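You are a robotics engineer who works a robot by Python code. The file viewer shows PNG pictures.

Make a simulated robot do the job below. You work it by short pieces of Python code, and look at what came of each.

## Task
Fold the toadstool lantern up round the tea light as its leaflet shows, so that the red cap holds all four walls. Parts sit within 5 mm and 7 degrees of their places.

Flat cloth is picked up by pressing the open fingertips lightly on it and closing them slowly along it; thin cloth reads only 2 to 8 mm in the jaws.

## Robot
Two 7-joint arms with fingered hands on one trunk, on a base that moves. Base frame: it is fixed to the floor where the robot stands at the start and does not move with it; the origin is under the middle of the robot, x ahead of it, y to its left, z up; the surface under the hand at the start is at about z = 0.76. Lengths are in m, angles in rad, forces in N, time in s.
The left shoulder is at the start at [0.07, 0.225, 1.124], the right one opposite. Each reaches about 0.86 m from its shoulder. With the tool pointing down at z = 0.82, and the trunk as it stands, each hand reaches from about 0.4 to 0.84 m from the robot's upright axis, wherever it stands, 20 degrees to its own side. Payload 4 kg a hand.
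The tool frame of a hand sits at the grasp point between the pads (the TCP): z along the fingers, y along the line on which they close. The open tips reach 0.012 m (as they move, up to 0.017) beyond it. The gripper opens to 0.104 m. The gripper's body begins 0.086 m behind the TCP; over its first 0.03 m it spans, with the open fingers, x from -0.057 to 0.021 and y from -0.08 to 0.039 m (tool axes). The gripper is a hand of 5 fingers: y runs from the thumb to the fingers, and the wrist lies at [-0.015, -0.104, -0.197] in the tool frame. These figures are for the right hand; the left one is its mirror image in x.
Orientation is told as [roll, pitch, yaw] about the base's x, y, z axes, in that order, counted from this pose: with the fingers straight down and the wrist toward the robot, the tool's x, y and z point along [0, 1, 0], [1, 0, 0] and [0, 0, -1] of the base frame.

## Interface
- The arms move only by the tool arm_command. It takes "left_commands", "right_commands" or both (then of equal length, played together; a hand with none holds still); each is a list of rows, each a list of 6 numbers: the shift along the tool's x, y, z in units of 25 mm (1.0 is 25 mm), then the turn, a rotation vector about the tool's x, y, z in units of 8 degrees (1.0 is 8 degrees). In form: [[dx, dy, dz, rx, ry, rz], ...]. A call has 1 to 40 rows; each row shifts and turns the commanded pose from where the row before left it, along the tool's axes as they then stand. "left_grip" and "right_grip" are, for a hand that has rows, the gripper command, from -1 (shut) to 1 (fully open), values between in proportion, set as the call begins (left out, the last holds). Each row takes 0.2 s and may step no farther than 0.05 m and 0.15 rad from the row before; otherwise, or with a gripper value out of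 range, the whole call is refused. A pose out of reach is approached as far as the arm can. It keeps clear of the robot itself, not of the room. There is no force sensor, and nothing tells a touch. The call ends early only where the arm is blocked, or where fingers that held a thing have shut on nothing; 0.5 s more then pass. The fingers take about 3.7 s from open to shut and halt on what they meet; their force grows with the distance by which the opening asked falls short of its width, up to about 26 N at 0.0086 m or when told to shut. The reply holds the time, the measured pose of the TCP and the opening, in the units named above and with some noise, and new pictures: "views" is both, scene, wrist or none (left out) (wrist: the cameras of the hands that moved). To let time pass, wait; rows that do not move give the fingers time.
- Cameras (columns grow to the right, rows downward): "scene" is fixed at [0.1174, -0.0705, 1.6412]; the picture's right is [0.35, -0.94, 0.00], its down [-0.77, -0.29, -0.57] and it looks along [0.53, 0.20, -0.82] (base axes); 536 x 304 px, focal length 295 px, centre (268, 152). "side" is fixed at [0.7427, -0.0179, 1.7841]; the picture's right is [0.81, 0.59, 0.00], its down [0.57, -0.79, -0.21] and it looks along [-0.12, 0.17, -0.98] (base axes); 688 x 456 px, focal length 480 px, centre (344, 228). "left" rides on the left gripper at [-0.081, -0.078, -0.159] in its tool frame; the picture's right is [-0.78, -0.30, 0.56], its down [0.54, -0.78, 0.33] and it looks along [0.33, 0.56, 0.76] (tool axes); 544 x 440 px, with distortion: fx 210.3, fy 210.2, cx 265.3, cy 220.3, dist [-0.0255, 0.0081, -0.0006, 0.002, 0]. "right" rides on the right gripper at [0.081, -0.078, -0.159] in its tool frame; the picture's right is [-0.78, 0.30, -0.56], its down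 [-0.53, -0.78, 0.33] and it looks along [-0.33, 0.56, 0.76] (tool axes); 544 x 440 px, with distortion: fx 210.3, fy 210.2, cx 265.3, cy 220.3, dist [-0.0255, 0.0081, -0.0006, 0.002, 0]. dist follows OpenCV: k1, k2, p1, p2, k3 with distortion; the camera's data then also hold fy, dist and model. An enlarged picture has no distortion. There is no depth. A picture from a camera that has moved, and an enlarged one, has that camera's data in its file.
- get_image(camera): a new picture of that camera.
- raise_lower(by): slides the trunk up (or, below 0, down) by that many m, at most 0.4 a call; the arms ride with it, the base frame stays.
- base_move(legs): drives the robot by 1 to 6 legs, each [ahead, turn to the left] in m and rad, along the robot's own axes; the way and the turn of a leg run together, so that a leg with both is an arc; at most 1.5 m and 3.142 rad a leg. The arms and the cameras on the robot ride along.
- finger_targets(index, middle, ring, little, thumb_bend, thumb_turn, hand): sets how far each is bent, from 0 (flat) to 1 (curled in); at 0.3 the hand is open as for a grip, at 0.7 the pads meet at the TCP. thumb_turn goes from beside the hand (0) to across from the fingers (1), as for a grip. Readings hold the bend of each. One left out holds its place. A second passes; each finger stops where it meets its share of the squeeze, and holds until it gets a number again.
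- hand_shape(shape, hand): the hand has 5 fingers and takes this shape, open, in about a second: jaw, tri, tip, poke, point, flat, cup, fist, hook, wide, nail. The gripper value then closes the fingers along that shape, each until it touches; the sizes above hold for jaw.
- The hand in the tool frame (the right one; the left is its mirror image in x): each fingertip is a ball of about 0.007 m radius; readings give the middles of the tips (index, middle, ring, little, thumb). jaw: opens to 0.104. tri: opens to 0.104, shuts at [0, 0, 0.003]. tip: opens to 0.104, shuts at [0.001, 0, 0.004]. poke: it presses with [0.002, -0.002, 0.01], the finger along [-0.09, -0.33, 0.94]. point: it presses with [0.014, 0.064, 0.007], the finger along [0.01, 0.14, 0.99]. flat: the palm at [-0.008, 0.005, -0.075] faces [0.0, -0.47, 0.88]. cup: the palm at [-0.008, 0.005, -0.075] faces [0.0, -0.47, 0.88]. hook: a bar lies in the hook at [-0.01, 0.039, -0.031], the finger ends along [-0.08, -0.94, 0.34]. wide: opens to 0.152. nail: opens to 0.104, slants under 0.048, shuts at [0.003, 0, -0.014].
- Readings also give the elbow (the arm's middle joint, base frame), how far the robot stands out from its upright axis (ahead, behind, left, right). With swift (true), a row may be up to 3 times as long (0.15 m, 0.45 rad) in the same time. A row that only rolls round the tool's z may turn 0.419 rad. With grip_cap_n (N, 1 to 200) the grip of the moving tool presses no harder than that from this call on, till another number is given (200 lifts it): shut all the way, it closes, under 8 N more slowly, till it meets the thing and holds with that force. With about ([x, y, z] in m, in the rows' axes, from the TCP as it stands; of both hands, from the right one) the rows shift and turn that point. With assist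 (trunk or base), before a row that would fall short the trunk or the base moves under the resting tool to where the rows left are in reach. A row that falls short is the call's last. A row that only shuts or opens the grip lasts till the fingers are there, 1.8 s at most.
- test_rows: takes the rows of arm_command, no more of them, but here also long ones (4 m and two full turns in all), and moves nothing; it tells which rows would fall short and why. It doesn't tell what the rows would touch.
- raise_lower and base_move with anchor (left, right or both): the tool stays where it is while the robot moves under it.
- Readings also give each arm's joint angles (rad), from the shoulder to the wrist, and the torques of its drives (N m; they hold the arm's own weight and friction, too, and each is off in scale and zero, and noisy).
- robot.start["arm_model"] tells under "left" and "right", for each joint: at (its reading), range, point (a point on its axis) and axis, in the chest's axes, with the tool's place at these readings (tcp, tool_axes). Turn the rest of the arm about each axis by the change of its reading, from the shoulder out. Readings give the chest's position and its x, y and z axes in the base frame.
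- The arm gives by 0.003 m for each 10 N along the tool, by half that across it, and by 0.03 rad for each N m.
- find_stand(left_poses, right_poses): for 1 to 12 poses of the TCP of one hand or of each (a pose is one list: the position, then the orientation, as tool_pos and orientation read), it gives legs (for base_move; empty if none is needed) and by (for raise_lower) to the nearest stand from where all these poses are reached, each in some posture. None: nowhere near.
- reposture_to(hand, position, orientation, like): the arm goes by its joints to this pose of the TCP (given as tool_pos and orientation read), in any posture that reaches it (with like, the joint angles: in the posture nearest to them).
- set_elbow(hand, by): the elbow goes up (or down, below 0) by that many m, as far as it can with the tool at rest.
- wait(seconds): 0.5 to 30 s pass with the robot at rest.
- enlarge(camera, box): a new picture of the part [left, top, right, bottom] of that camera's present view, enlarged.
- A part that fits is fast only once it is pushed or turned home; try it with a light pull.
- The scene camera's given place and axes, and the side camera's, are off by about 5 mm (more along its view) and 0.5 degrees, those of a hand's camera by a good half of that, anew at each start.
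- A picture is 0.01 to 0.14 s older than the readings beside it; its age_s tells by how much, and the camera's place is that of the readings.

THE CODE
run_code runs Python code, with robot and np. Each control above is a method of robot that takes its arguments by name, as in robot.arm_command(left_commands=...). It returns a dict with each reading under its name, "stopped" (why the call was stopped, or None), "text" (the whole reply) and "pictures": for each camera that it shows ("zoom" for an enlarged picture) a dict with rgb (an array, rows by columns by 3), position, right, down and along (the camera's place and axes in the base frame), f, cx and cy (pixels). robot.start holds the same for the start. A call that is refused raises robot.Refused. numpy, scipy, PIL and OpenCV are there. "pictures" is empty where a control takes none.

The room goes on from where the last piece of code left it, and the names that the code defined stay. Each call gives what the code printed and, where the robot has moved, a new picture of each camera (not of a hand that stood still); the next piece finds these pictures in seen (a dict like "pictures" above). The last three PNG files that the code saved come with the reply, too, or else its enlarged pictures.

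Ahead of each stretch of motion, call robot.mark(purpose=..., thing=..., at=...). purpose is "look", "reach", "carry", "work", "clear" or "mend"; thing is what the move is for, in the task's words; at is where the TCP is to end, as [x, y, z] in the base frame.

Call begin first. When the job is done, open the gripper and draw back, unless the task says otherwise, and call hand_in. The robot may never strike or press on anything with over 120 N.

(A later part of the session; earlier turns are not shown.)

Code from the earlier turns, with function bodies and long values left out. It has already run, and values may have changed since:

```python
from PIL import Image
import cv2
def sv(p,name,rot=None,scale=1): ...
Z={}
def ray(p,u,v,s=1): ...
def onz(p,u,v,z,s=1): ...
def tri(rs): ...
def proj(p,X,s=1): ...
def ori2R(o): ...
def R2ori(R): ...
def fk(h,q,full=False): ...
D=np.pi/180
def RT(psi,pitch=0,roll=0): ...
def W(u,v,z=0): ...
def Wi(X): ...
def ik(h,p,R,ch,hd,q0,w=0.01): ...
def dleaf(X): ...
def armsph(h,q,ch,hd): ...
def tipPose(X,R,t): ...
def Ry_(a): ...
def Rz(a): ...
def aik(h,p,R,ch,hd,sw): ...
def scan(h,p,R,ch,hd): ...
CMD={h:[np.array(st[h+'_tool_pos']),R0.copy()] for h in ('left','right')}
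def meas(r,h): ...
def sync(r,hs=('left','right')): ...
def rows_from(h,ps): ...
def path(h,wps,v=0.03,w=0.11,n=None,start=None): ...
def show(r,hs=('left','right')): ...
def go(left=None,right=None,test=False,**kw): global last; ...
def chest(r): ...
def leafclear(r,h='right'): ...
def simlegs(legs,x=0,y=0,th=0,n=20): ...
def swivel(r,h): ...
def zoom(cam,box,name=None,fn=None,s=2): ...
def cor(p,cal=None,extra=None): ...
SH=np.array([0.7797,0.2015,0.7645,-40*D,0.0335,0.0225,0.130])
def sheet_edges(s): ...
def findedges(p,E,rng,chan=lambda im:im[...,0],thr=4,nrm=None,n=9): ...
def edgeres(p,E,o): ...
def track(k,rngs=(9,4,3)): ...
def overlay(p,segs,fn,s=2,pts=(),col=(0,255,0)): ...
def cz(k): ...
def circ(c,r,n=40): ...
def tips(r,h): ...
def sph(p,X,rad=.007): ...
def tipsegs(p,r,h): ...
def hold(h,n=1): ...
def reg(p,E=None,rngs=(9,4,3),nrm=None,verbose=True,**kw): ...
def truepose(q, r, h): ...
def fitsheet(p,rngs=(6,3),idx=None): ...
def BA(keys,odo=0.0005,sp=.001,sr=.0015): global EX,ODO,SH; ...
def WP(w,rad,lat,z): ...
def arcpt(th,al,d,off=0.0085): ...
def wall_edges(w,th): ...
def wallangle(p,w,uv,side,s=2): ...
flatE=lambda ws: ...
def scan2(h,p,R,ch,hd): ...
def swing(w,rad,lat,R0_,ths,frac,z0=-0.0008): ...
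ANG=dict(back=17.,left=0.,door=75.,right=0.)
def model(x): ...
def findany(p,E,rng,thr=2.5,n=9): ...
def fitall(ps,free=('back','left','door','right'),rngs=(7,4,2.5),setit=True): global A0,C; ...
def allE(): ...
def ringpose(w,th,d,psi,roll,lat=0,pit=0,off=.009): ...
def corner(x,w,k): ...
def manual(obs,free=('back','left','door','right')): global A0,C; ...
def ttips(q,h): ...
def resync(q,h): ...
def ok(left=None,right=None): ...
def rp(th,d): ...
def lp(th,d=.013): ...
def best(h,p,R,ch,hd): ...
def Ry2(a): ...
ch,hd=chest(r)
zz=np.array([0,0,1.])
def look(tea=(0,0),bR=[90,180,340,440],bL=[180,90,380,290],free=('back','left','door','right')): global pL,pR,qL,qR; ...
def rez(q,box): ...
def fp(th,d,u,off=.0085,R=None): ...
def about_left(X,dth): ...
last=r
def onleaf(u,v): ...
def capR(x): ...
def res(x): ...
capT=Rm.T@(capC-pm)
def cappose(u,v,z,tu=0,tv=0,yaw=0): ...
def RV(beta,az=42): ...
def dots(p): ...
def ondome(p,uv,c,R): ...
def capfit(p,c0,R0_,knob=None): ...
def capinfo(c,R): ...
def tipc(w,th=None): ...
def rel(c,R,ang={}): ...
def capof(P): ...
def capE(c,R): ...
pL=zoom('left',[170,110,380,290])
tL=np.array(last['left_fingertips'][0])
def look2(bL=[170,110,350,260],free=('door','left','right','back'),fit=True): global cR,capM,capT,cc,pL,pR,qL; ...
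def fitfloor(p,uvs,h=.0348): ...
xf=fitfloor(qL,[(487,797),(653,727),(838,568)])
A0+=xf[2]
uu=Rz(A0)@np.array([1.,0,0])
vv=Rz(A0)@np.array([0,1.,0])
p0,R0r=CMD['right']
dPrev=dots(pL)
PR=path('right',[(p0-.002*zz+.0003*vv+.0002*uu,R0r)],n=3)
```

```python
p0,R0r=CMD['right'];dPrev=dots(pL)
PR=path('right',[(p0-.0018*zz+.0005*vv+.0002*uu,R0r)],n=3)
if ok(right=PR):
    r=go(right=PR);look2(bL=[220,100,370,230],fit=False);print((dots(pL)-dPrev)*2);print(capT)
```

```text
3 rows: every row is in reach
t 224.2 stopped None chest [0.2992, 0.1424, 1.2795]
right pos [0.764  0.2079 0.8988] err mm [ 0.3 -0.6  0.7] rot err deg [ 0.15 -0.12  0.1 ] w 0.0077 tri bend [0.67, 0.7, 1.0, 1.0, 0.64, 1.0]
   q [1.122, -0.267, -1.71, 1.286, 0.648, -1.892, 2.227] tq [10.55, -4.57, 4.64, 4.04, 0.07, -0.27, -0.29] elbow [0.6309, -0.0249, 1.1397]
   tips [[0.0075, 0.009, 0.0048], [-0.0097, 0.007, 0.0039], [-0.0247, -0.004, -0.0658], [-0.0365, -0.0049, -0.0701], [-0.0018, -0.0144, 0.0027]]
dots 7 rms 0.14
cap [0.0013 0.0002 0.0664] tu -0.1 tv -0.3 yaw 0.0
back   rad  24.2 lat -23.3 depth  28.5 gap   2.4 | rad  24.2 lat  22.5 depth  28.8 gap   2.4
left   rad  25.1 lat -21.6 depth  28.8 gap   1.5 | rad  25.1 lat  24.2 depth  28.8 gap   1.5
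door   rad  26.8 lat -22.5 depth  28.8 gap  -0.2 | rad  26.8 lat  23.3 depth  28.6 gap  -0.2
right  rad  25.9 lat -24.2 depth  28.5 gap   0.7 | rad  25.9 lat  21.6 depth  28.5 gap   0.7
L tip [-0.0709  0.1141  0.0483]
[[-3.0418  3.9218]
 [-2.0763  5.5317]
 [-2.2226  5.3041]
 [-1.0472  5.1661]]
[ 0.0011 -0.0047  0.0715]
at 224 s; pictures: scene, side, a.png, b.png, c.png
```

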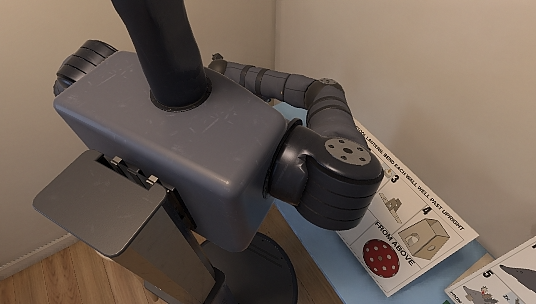

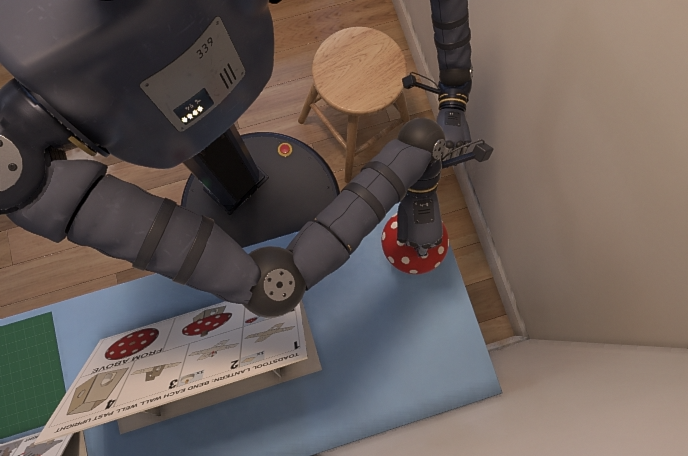

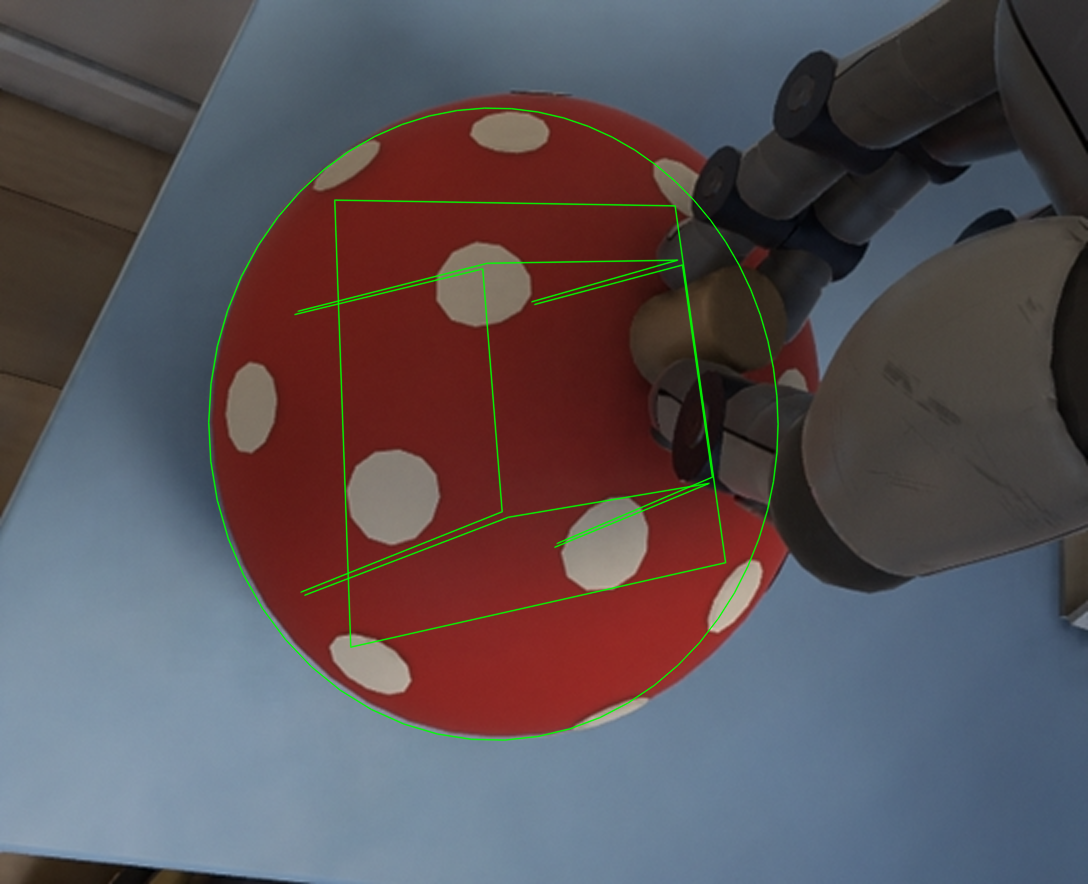

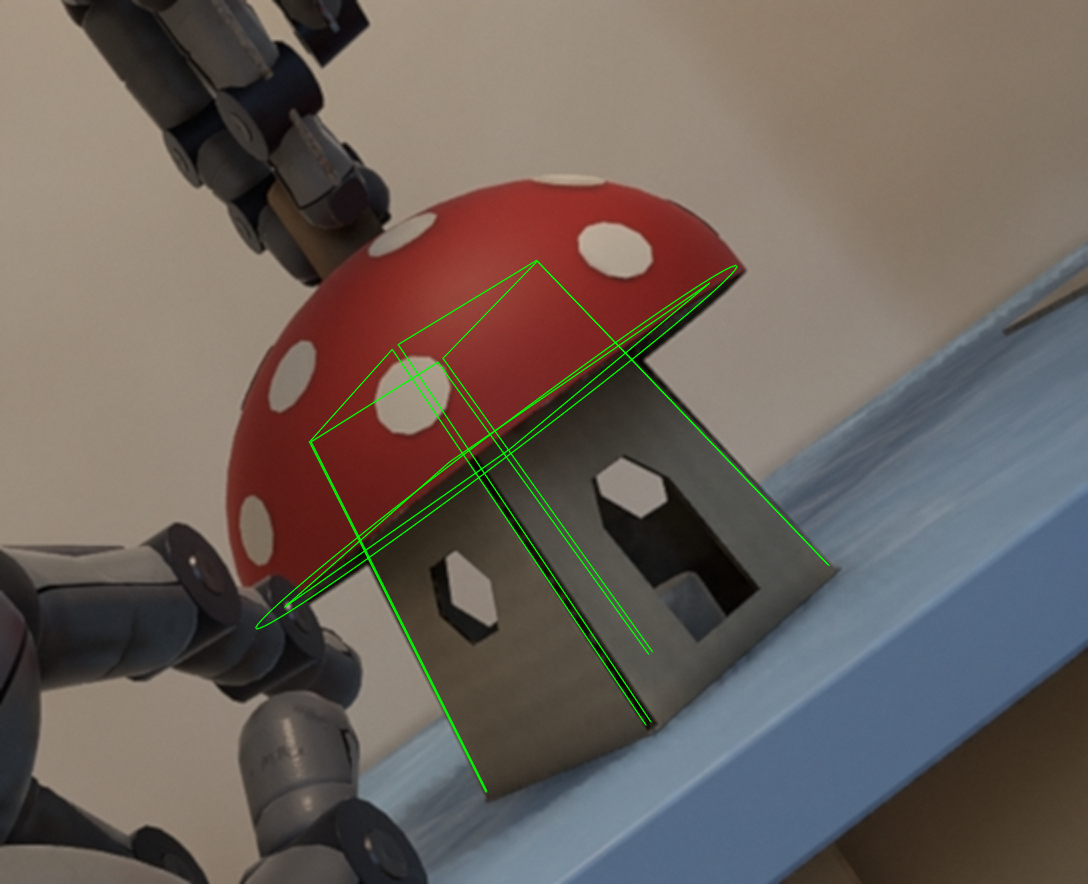

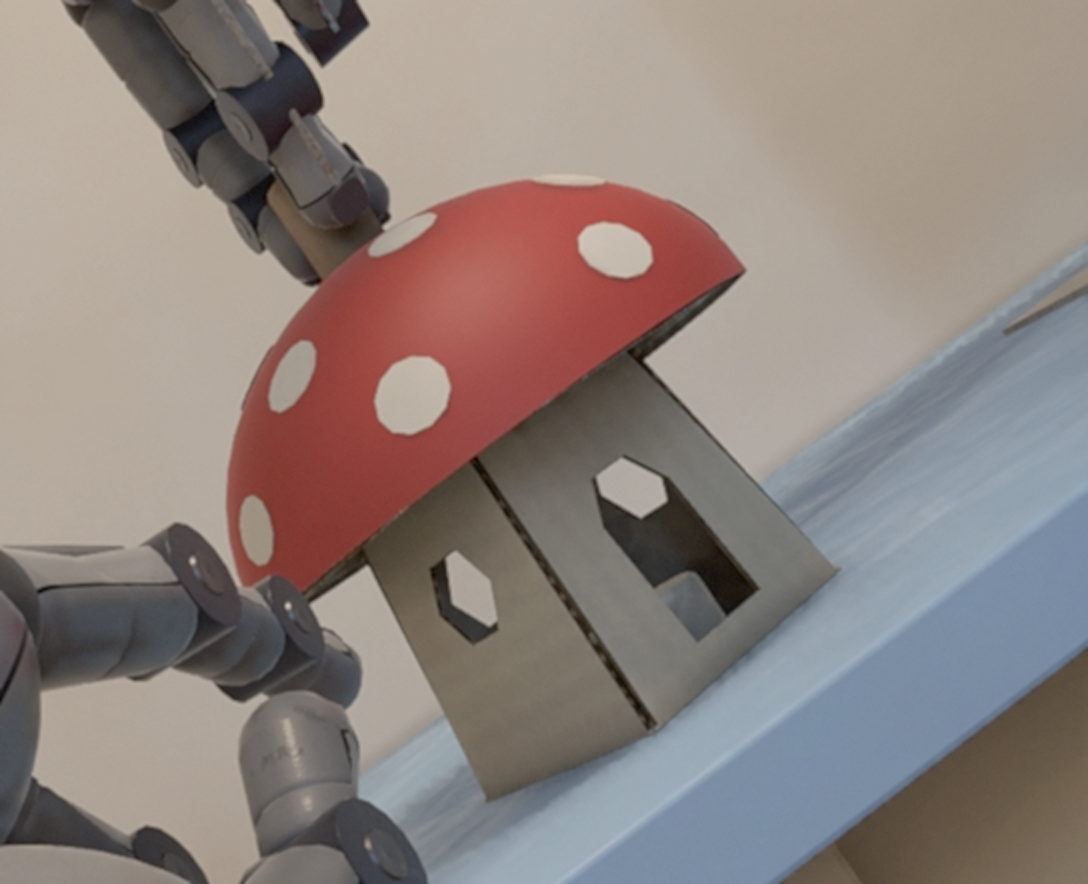

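```python
p0,R0r=CMD['right'];dPrev=dots(pL)
wr=[(p0+.04*zz-.002*vv,R0r),(np.array([.785,.15,.985]),RT(-34,0,3)),(np.array([.81,.07,1.0]),RT(-28,0,0))]
PR=hold('right',6)+path('right',wr,v=.018)
print([min(int(x) for x in scan2('right',*w_,ch,hd).split()[8:13] if x!='lim') for w_ in PR])
robot.mark(purpose='clear',thing='red cap',at=[float(x) for x in PR[-1][0]])
if ok(right=PR):
    r=go(right=PR,right_grip=2*.06/.104-1)
    pL=zoom('left',[220,100,370,230]);print((dots(pL)-dPrev)*2)
    im=255*(np.asarray(pL['rgb'])/255.)**.65;Image.fromarray(cv2.resize(im.astype(np.uint8),None,fx=2,fy=2,interpolation=cv2.INTER_CUBIC)).save('a.png')
    pz=zoom('left',[268,155,345,220],'st2');im=255*(np.asarray(pz['rgb'])/255.)**.55;Image.fromarray(cv2.resize(im.astype(np.uint8),None,fx=2,fy=2,interpolation=cv2.INTER_CUBIC)).save('b.png')
    pS=zoom('side',[350,180,480,300]);overlay(cor(pS),circ(W(0,0,.0665),.0675,60)+circ(W(0,0,.147),.009),'c.png')
```

```text
[106, 106, 106, 106, 106, 106, 106, 107, 107, 123, 121, 118, 91, 86, 63, 60, 58, 56, 42, 39, 37, 36]
22 rows: every row is in reach
t 230.2 stopped None chest [0.2996, 0.1426, 1.2805]
right pos [0.8105 0.0715 0.9994] err mm [ 0.5  1.5 -0.6] rot err deg [ 0.26  0.12 -0.25] w 0.0607 tri bend [0.47, 0.47, 0.95, 0.96, 0.46, 1.0]
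   q [1.346, 0.257, -1.585, 1.799, 0.73, -1.749, 1.85] tq [14.47, -1.68, 7.23, 3.24, -0.38, -0.45, -0.31] elbow [0.6426, -0.1972, 1.2075]
   tips [[0.0084, 0.0367, 0.0039], [-0.009, 0.0369, 0.0046], [-0.025, -0.0062, -0.0561], [-0.0369, -0.0083, -0.0625], [0.0003, -0.0378, 0.0032]]
[[ 0.0753 -1.507 ]
 [-0.2841 -1.8522]
 [-0.1242 -1.4874]
 [-0.6968 -1.3746]]
at 230 s; pictures: scene, right, side, a.png, b.png, c.png
```

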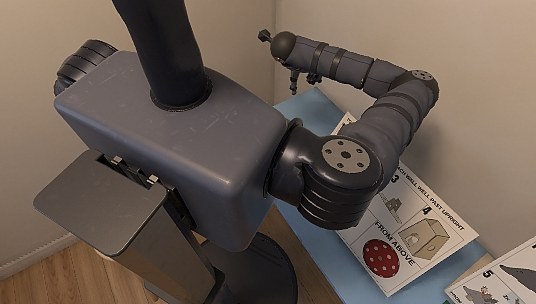

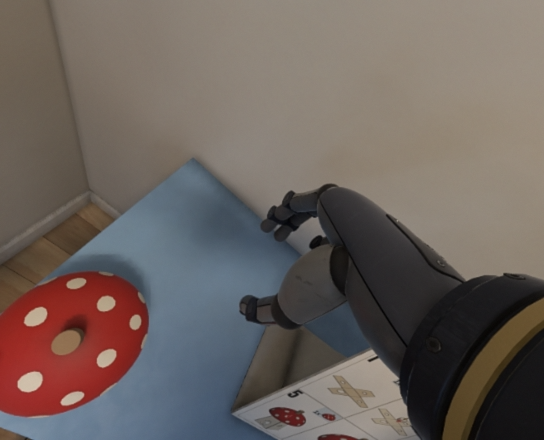

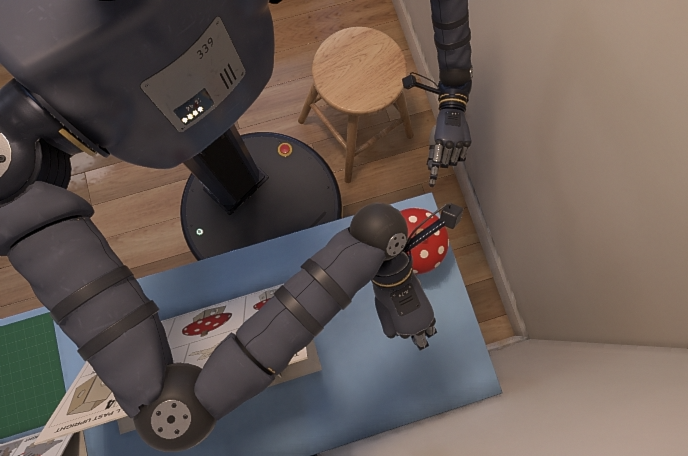

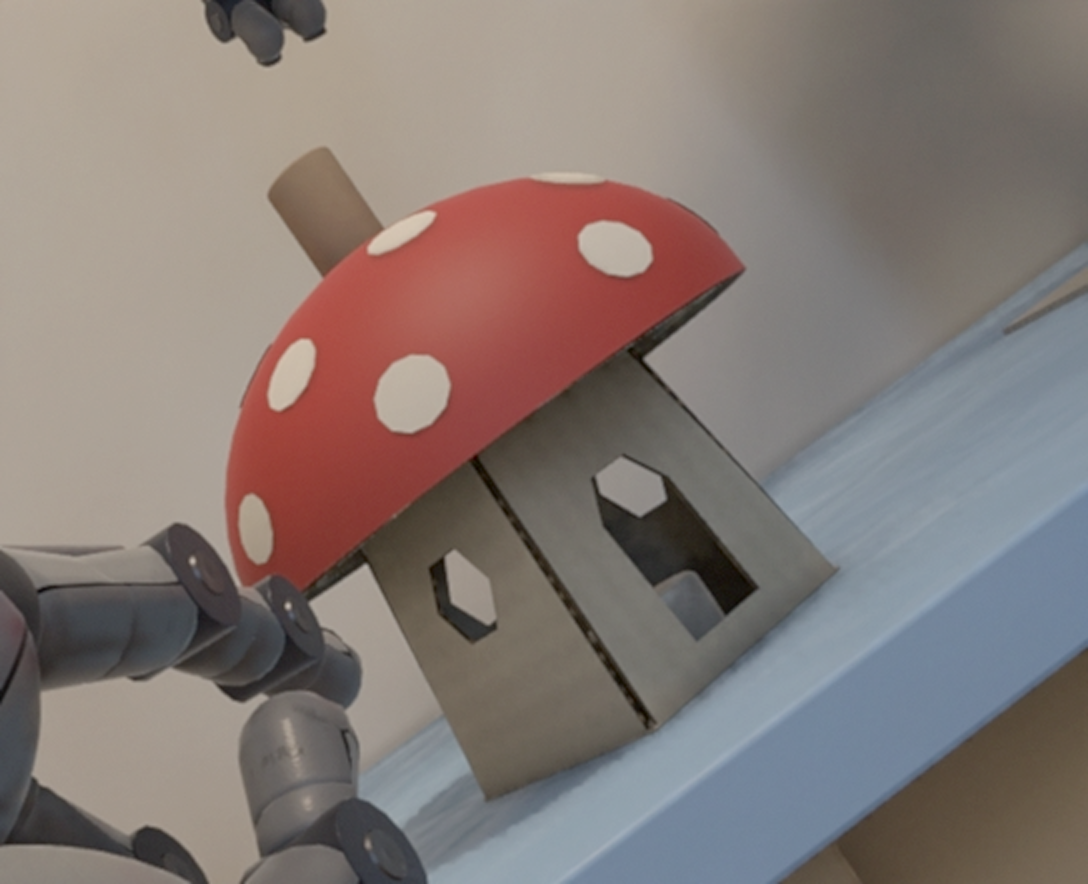

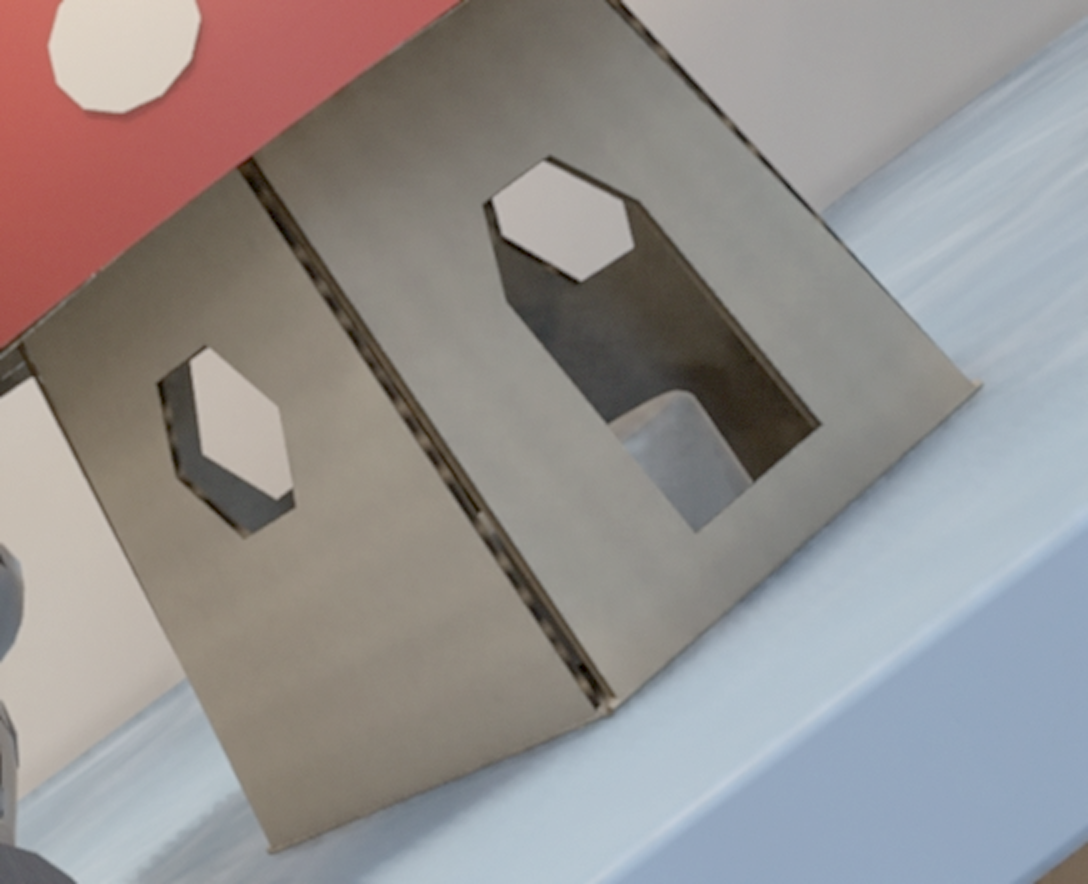

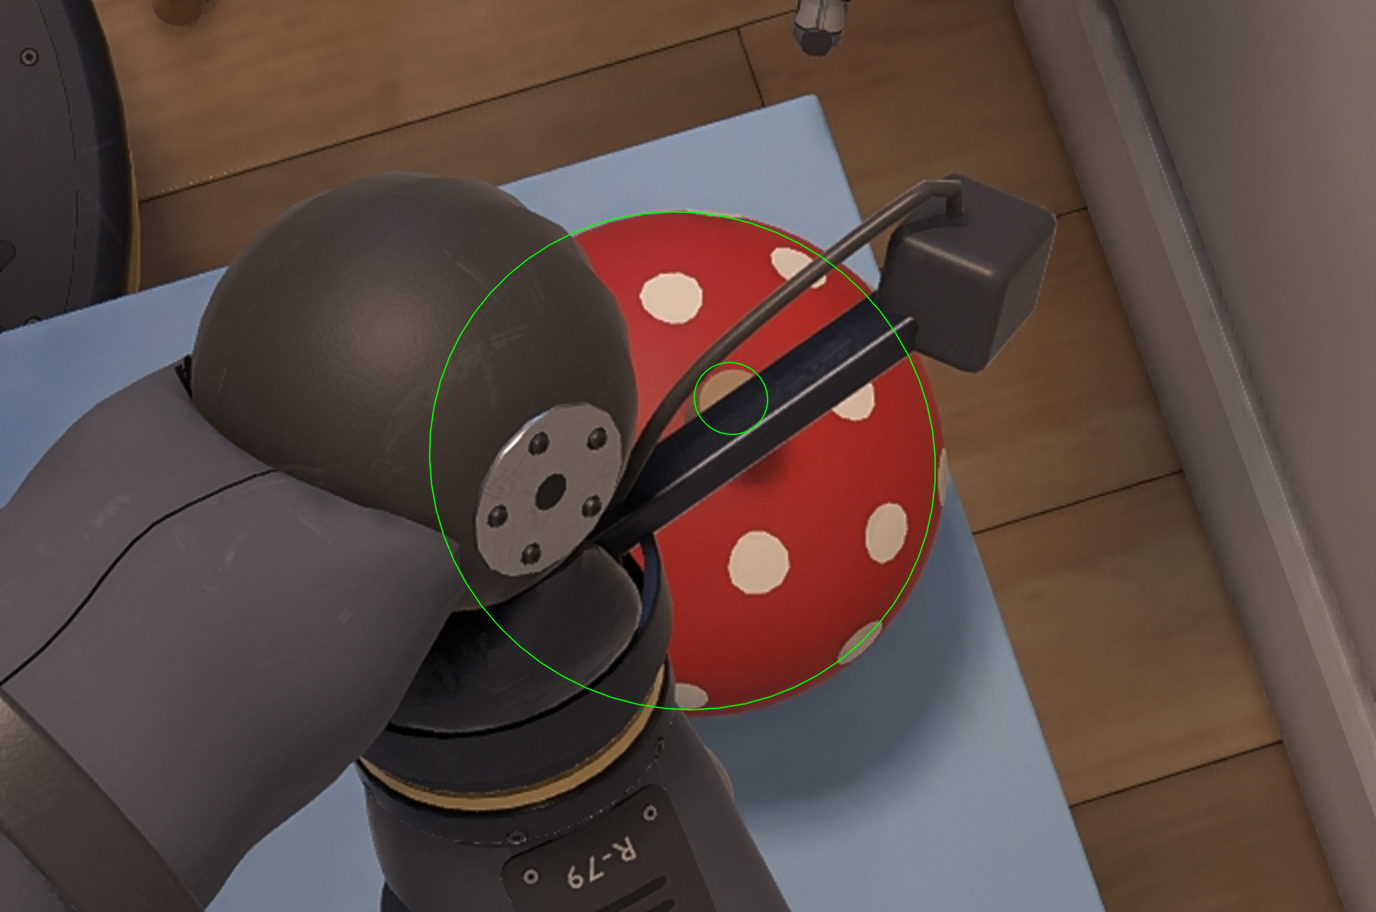

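```python
pz_=cor(Z['st2']);xf=fitfloor(pz_,[(270,851),(610,712),(983,385)])
Cf=W(xf[0],xf[1],xf[3]);vd=(Cf-pz_['position'])[:2];vd/=np.linalg.norm(vd);print('view dir rel',(np.arctan2(vd[1],vd[0])-A0)/D)
def lat(p,uv):
    o,d=ray(p,*uv,2);n=np.array([d[1],-d[0]])/np.hypot(*d[:2]);t=((Cf-o)[:2]@d[:2])/(d[:2]@d[:2]);return round(1000*((o-Cf)[:2]@n),1),round(1000*(o[2]+t*d[2]-Cf[2]),1)
print('tea right edge (lat,z mm)',[lat(pz_,a) for a in [(705,412),(725,444),(750,482)]])
print('knob',[lat(cor(pL),a) for a in [(268,196),(328,148),(320,272),(381,226)]],'rim',lat(cor(pL),(745,268)))
# tea light's size and earlier place from the side picture with the walls open
print('start shift',np.linalg.norm(Cf[:2]-SH[:2]),(A0+xf[2]-SH[3])/D)
```

```text
floor [-1.5  2.9  0.7] yaw 0.1 [ 1.8  1.7 -0.3  0.5 -1.3 -2.1 -0.5  1.   0.5]
view dir rel -39.25378993291041
tea right edge (lat,z mm) [(np.float64(22.8), np.float64(14.1)), (np.float64(22.6), np.float64(9.7)), (np.float64(22.5), np.float64(4.4))]
knob [(np.float64(-7.6), np.float64(144.0)), (np.float64(9.4), np.float64(143.6)), (np.float64(-7.9), np.float64(123.4)), (np.float64(9.2), np.float64(122.8))] rim (np.float64(67.1), np.float64(65.2))
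start shift 0.026270679430776298 24.969999783211552
at 230 s; pictures: none, as the robot has not moved
```

```python
sync(last,['left'])
PL=path('left',[tipPose(W(-.16,.085,.075),RT(A0/D-27,46,0),tL)],v=.016,w=.06)
robot.mark(purpose='clear',thing='toadstool lantern',at=[float(x) for x in PL[-1][0]])
if ok(left=PL):
    r=go(left=PL,left_grip=1)
    pf=dict(robot.get_image(camera='left')['pictures']['left']);pf['cam']='left';c_=proj(cor(pf),W(0,0,.07),1);print(c_)
    pL=zoom('left',[c_[0]-58,c_[1]-48,c_[0]+58,c_[1]+48])
    im=255*(np.asarray(pL['rgb'])/255.)**.6;Image.fromarray(cv2.resize(im.astype(np.uint8),None,fx=2,fy=2,interpolation=cv2.INTER_CUBIC)).save('a.png')
```

```text
10 rows: every row is in reach
t 232.6 stopped None chest [0.3001, 0.1434, 1.2791]
left pos [0.6092 0.3739 0.7919] err mm [1.4 0.2 0.7] rot err deg [-0.03  0.02 -0.43] w 0.0961 point bend [0.29, 1.0, 1.0, 1.0, 0.98, 0.87]
   q [-0.269, 1.164, -1.107, 1.655, 0.909, 1.011, -0.269] tq [0.81, 10.75, 2.13, 2.86, -0.23, 0.96, 0.0] elbow [0.4091, 0.6546, 1.1353]
   tips [[-0.0139, 0.0615, -0.0004], [0.0082, -0.0072, -0.0578], [0.0247, -0.01, -0.0631], [0.0371, -0.0082, -0.0676], [-0.0179, 0.0313, -0.0269]]
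[284.8799 181.1035]
at 233 s; pictures: scene, left, side, a.png
```

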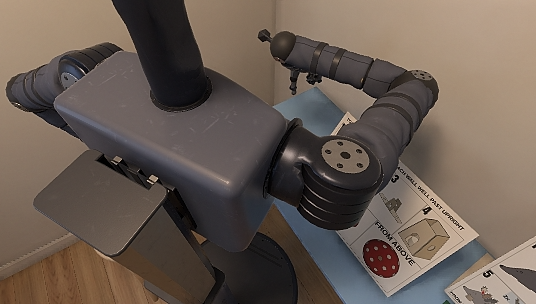

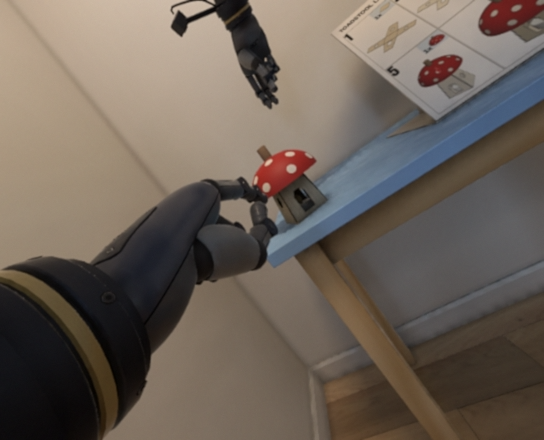

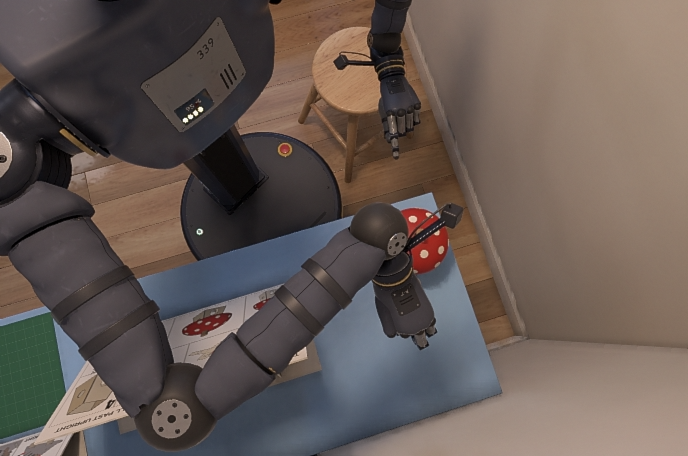

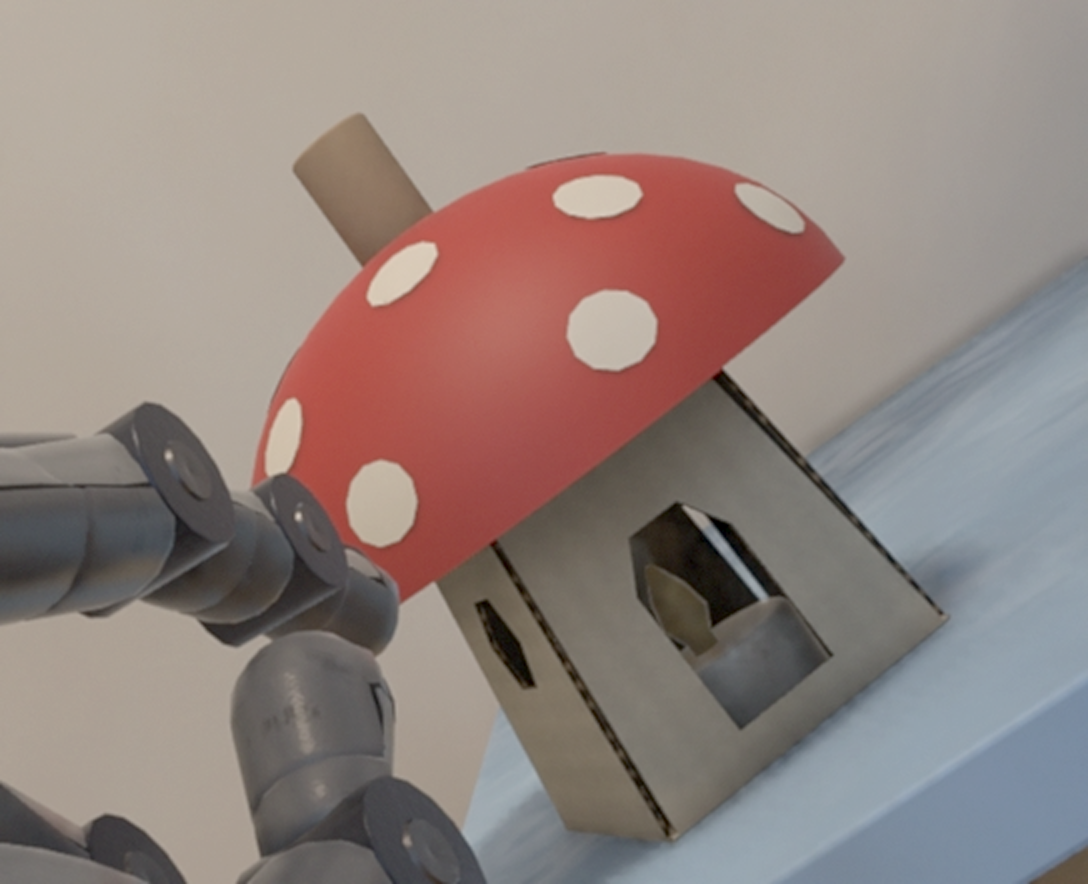

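```python
pz_=cor(pL);xf=fitfloor(pz_,[(566,829),(675,840),(949,617)])
Cf=W(xf[0],xf[1],xf[3]);vd=(Cf-pz_['position'])[:2];a=np.arctan2(vd[1],vd[0])-A0;print('view',a/D,'expected flame lat',1000*np.array([-.0026,-.0025])@[np.sin(a),-np.cos(a)])
print('flame',[lat(pz_,a) for a in [(651,567),(703,649)]],'knob',[lat(pz_,a) for a in [(293,166),(362,114)]],'seam',[lat(pz_,a) for a in [(702,535),(710,527),(750,594),(756,588)]])
```

```text
floor [-1.   3.  -0.1] yaw 0.8 [ 0.7  0.6 -0.2 -0.1 -0.4 -0.5 -0.3  1.  -0.1]
view -17.65068660848498 expected flame lat 3.1706608375684726
flame [(np.float64(4.2), np.float64(38.2)), (np.float64(3.0), np.float64(18.2))] knob [(np.float64(-6.7), np.float64(144.8)), (np.float64(10.1), np.float64(144.2))] seam [(np.float64(16.2), np.float64(37.5)), (np.float64(18.4), np.float64(37.8)), (np.float64(17.1), np.float64(21.9)), (np.float64(18.8), np.float64(22.2))]
at 233 s; pictures: none, as the robot has not moved
```

```python
c_=proj(cor(pf),W(-.01,0,.018),1);pz=zoom('left',[c_[0]-31,c_[1]-25,c_[0]+31,c_[1]+25])
q=cor(pz);q['rgb']=255*(np.asarray(pz['rgb'])/255.)**.5
Rf=Rz(A0+xf[2]);T0=Cf+Rf@[-.0026,-.0025,0]
overlay(q,[(T0+.012*zz,T0+.046*zz)],'a.png',pts=[Cf+Rf@[a*.0348,b*.0348,-.0008] for a,b in ((1,1),(-1,1),(-1,-1))])
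```

```text
at 233 s; pictures: a.png
```

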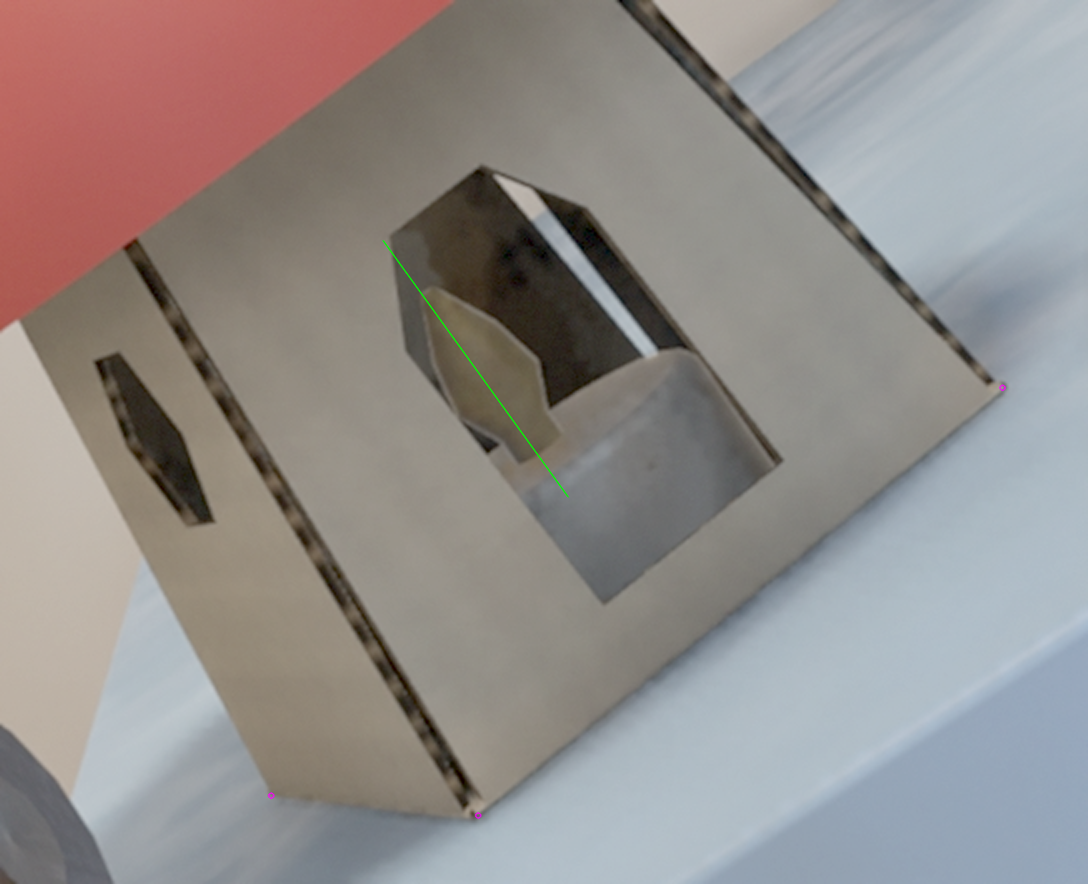

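Request:
hand_in()

```text
Handed in.
```

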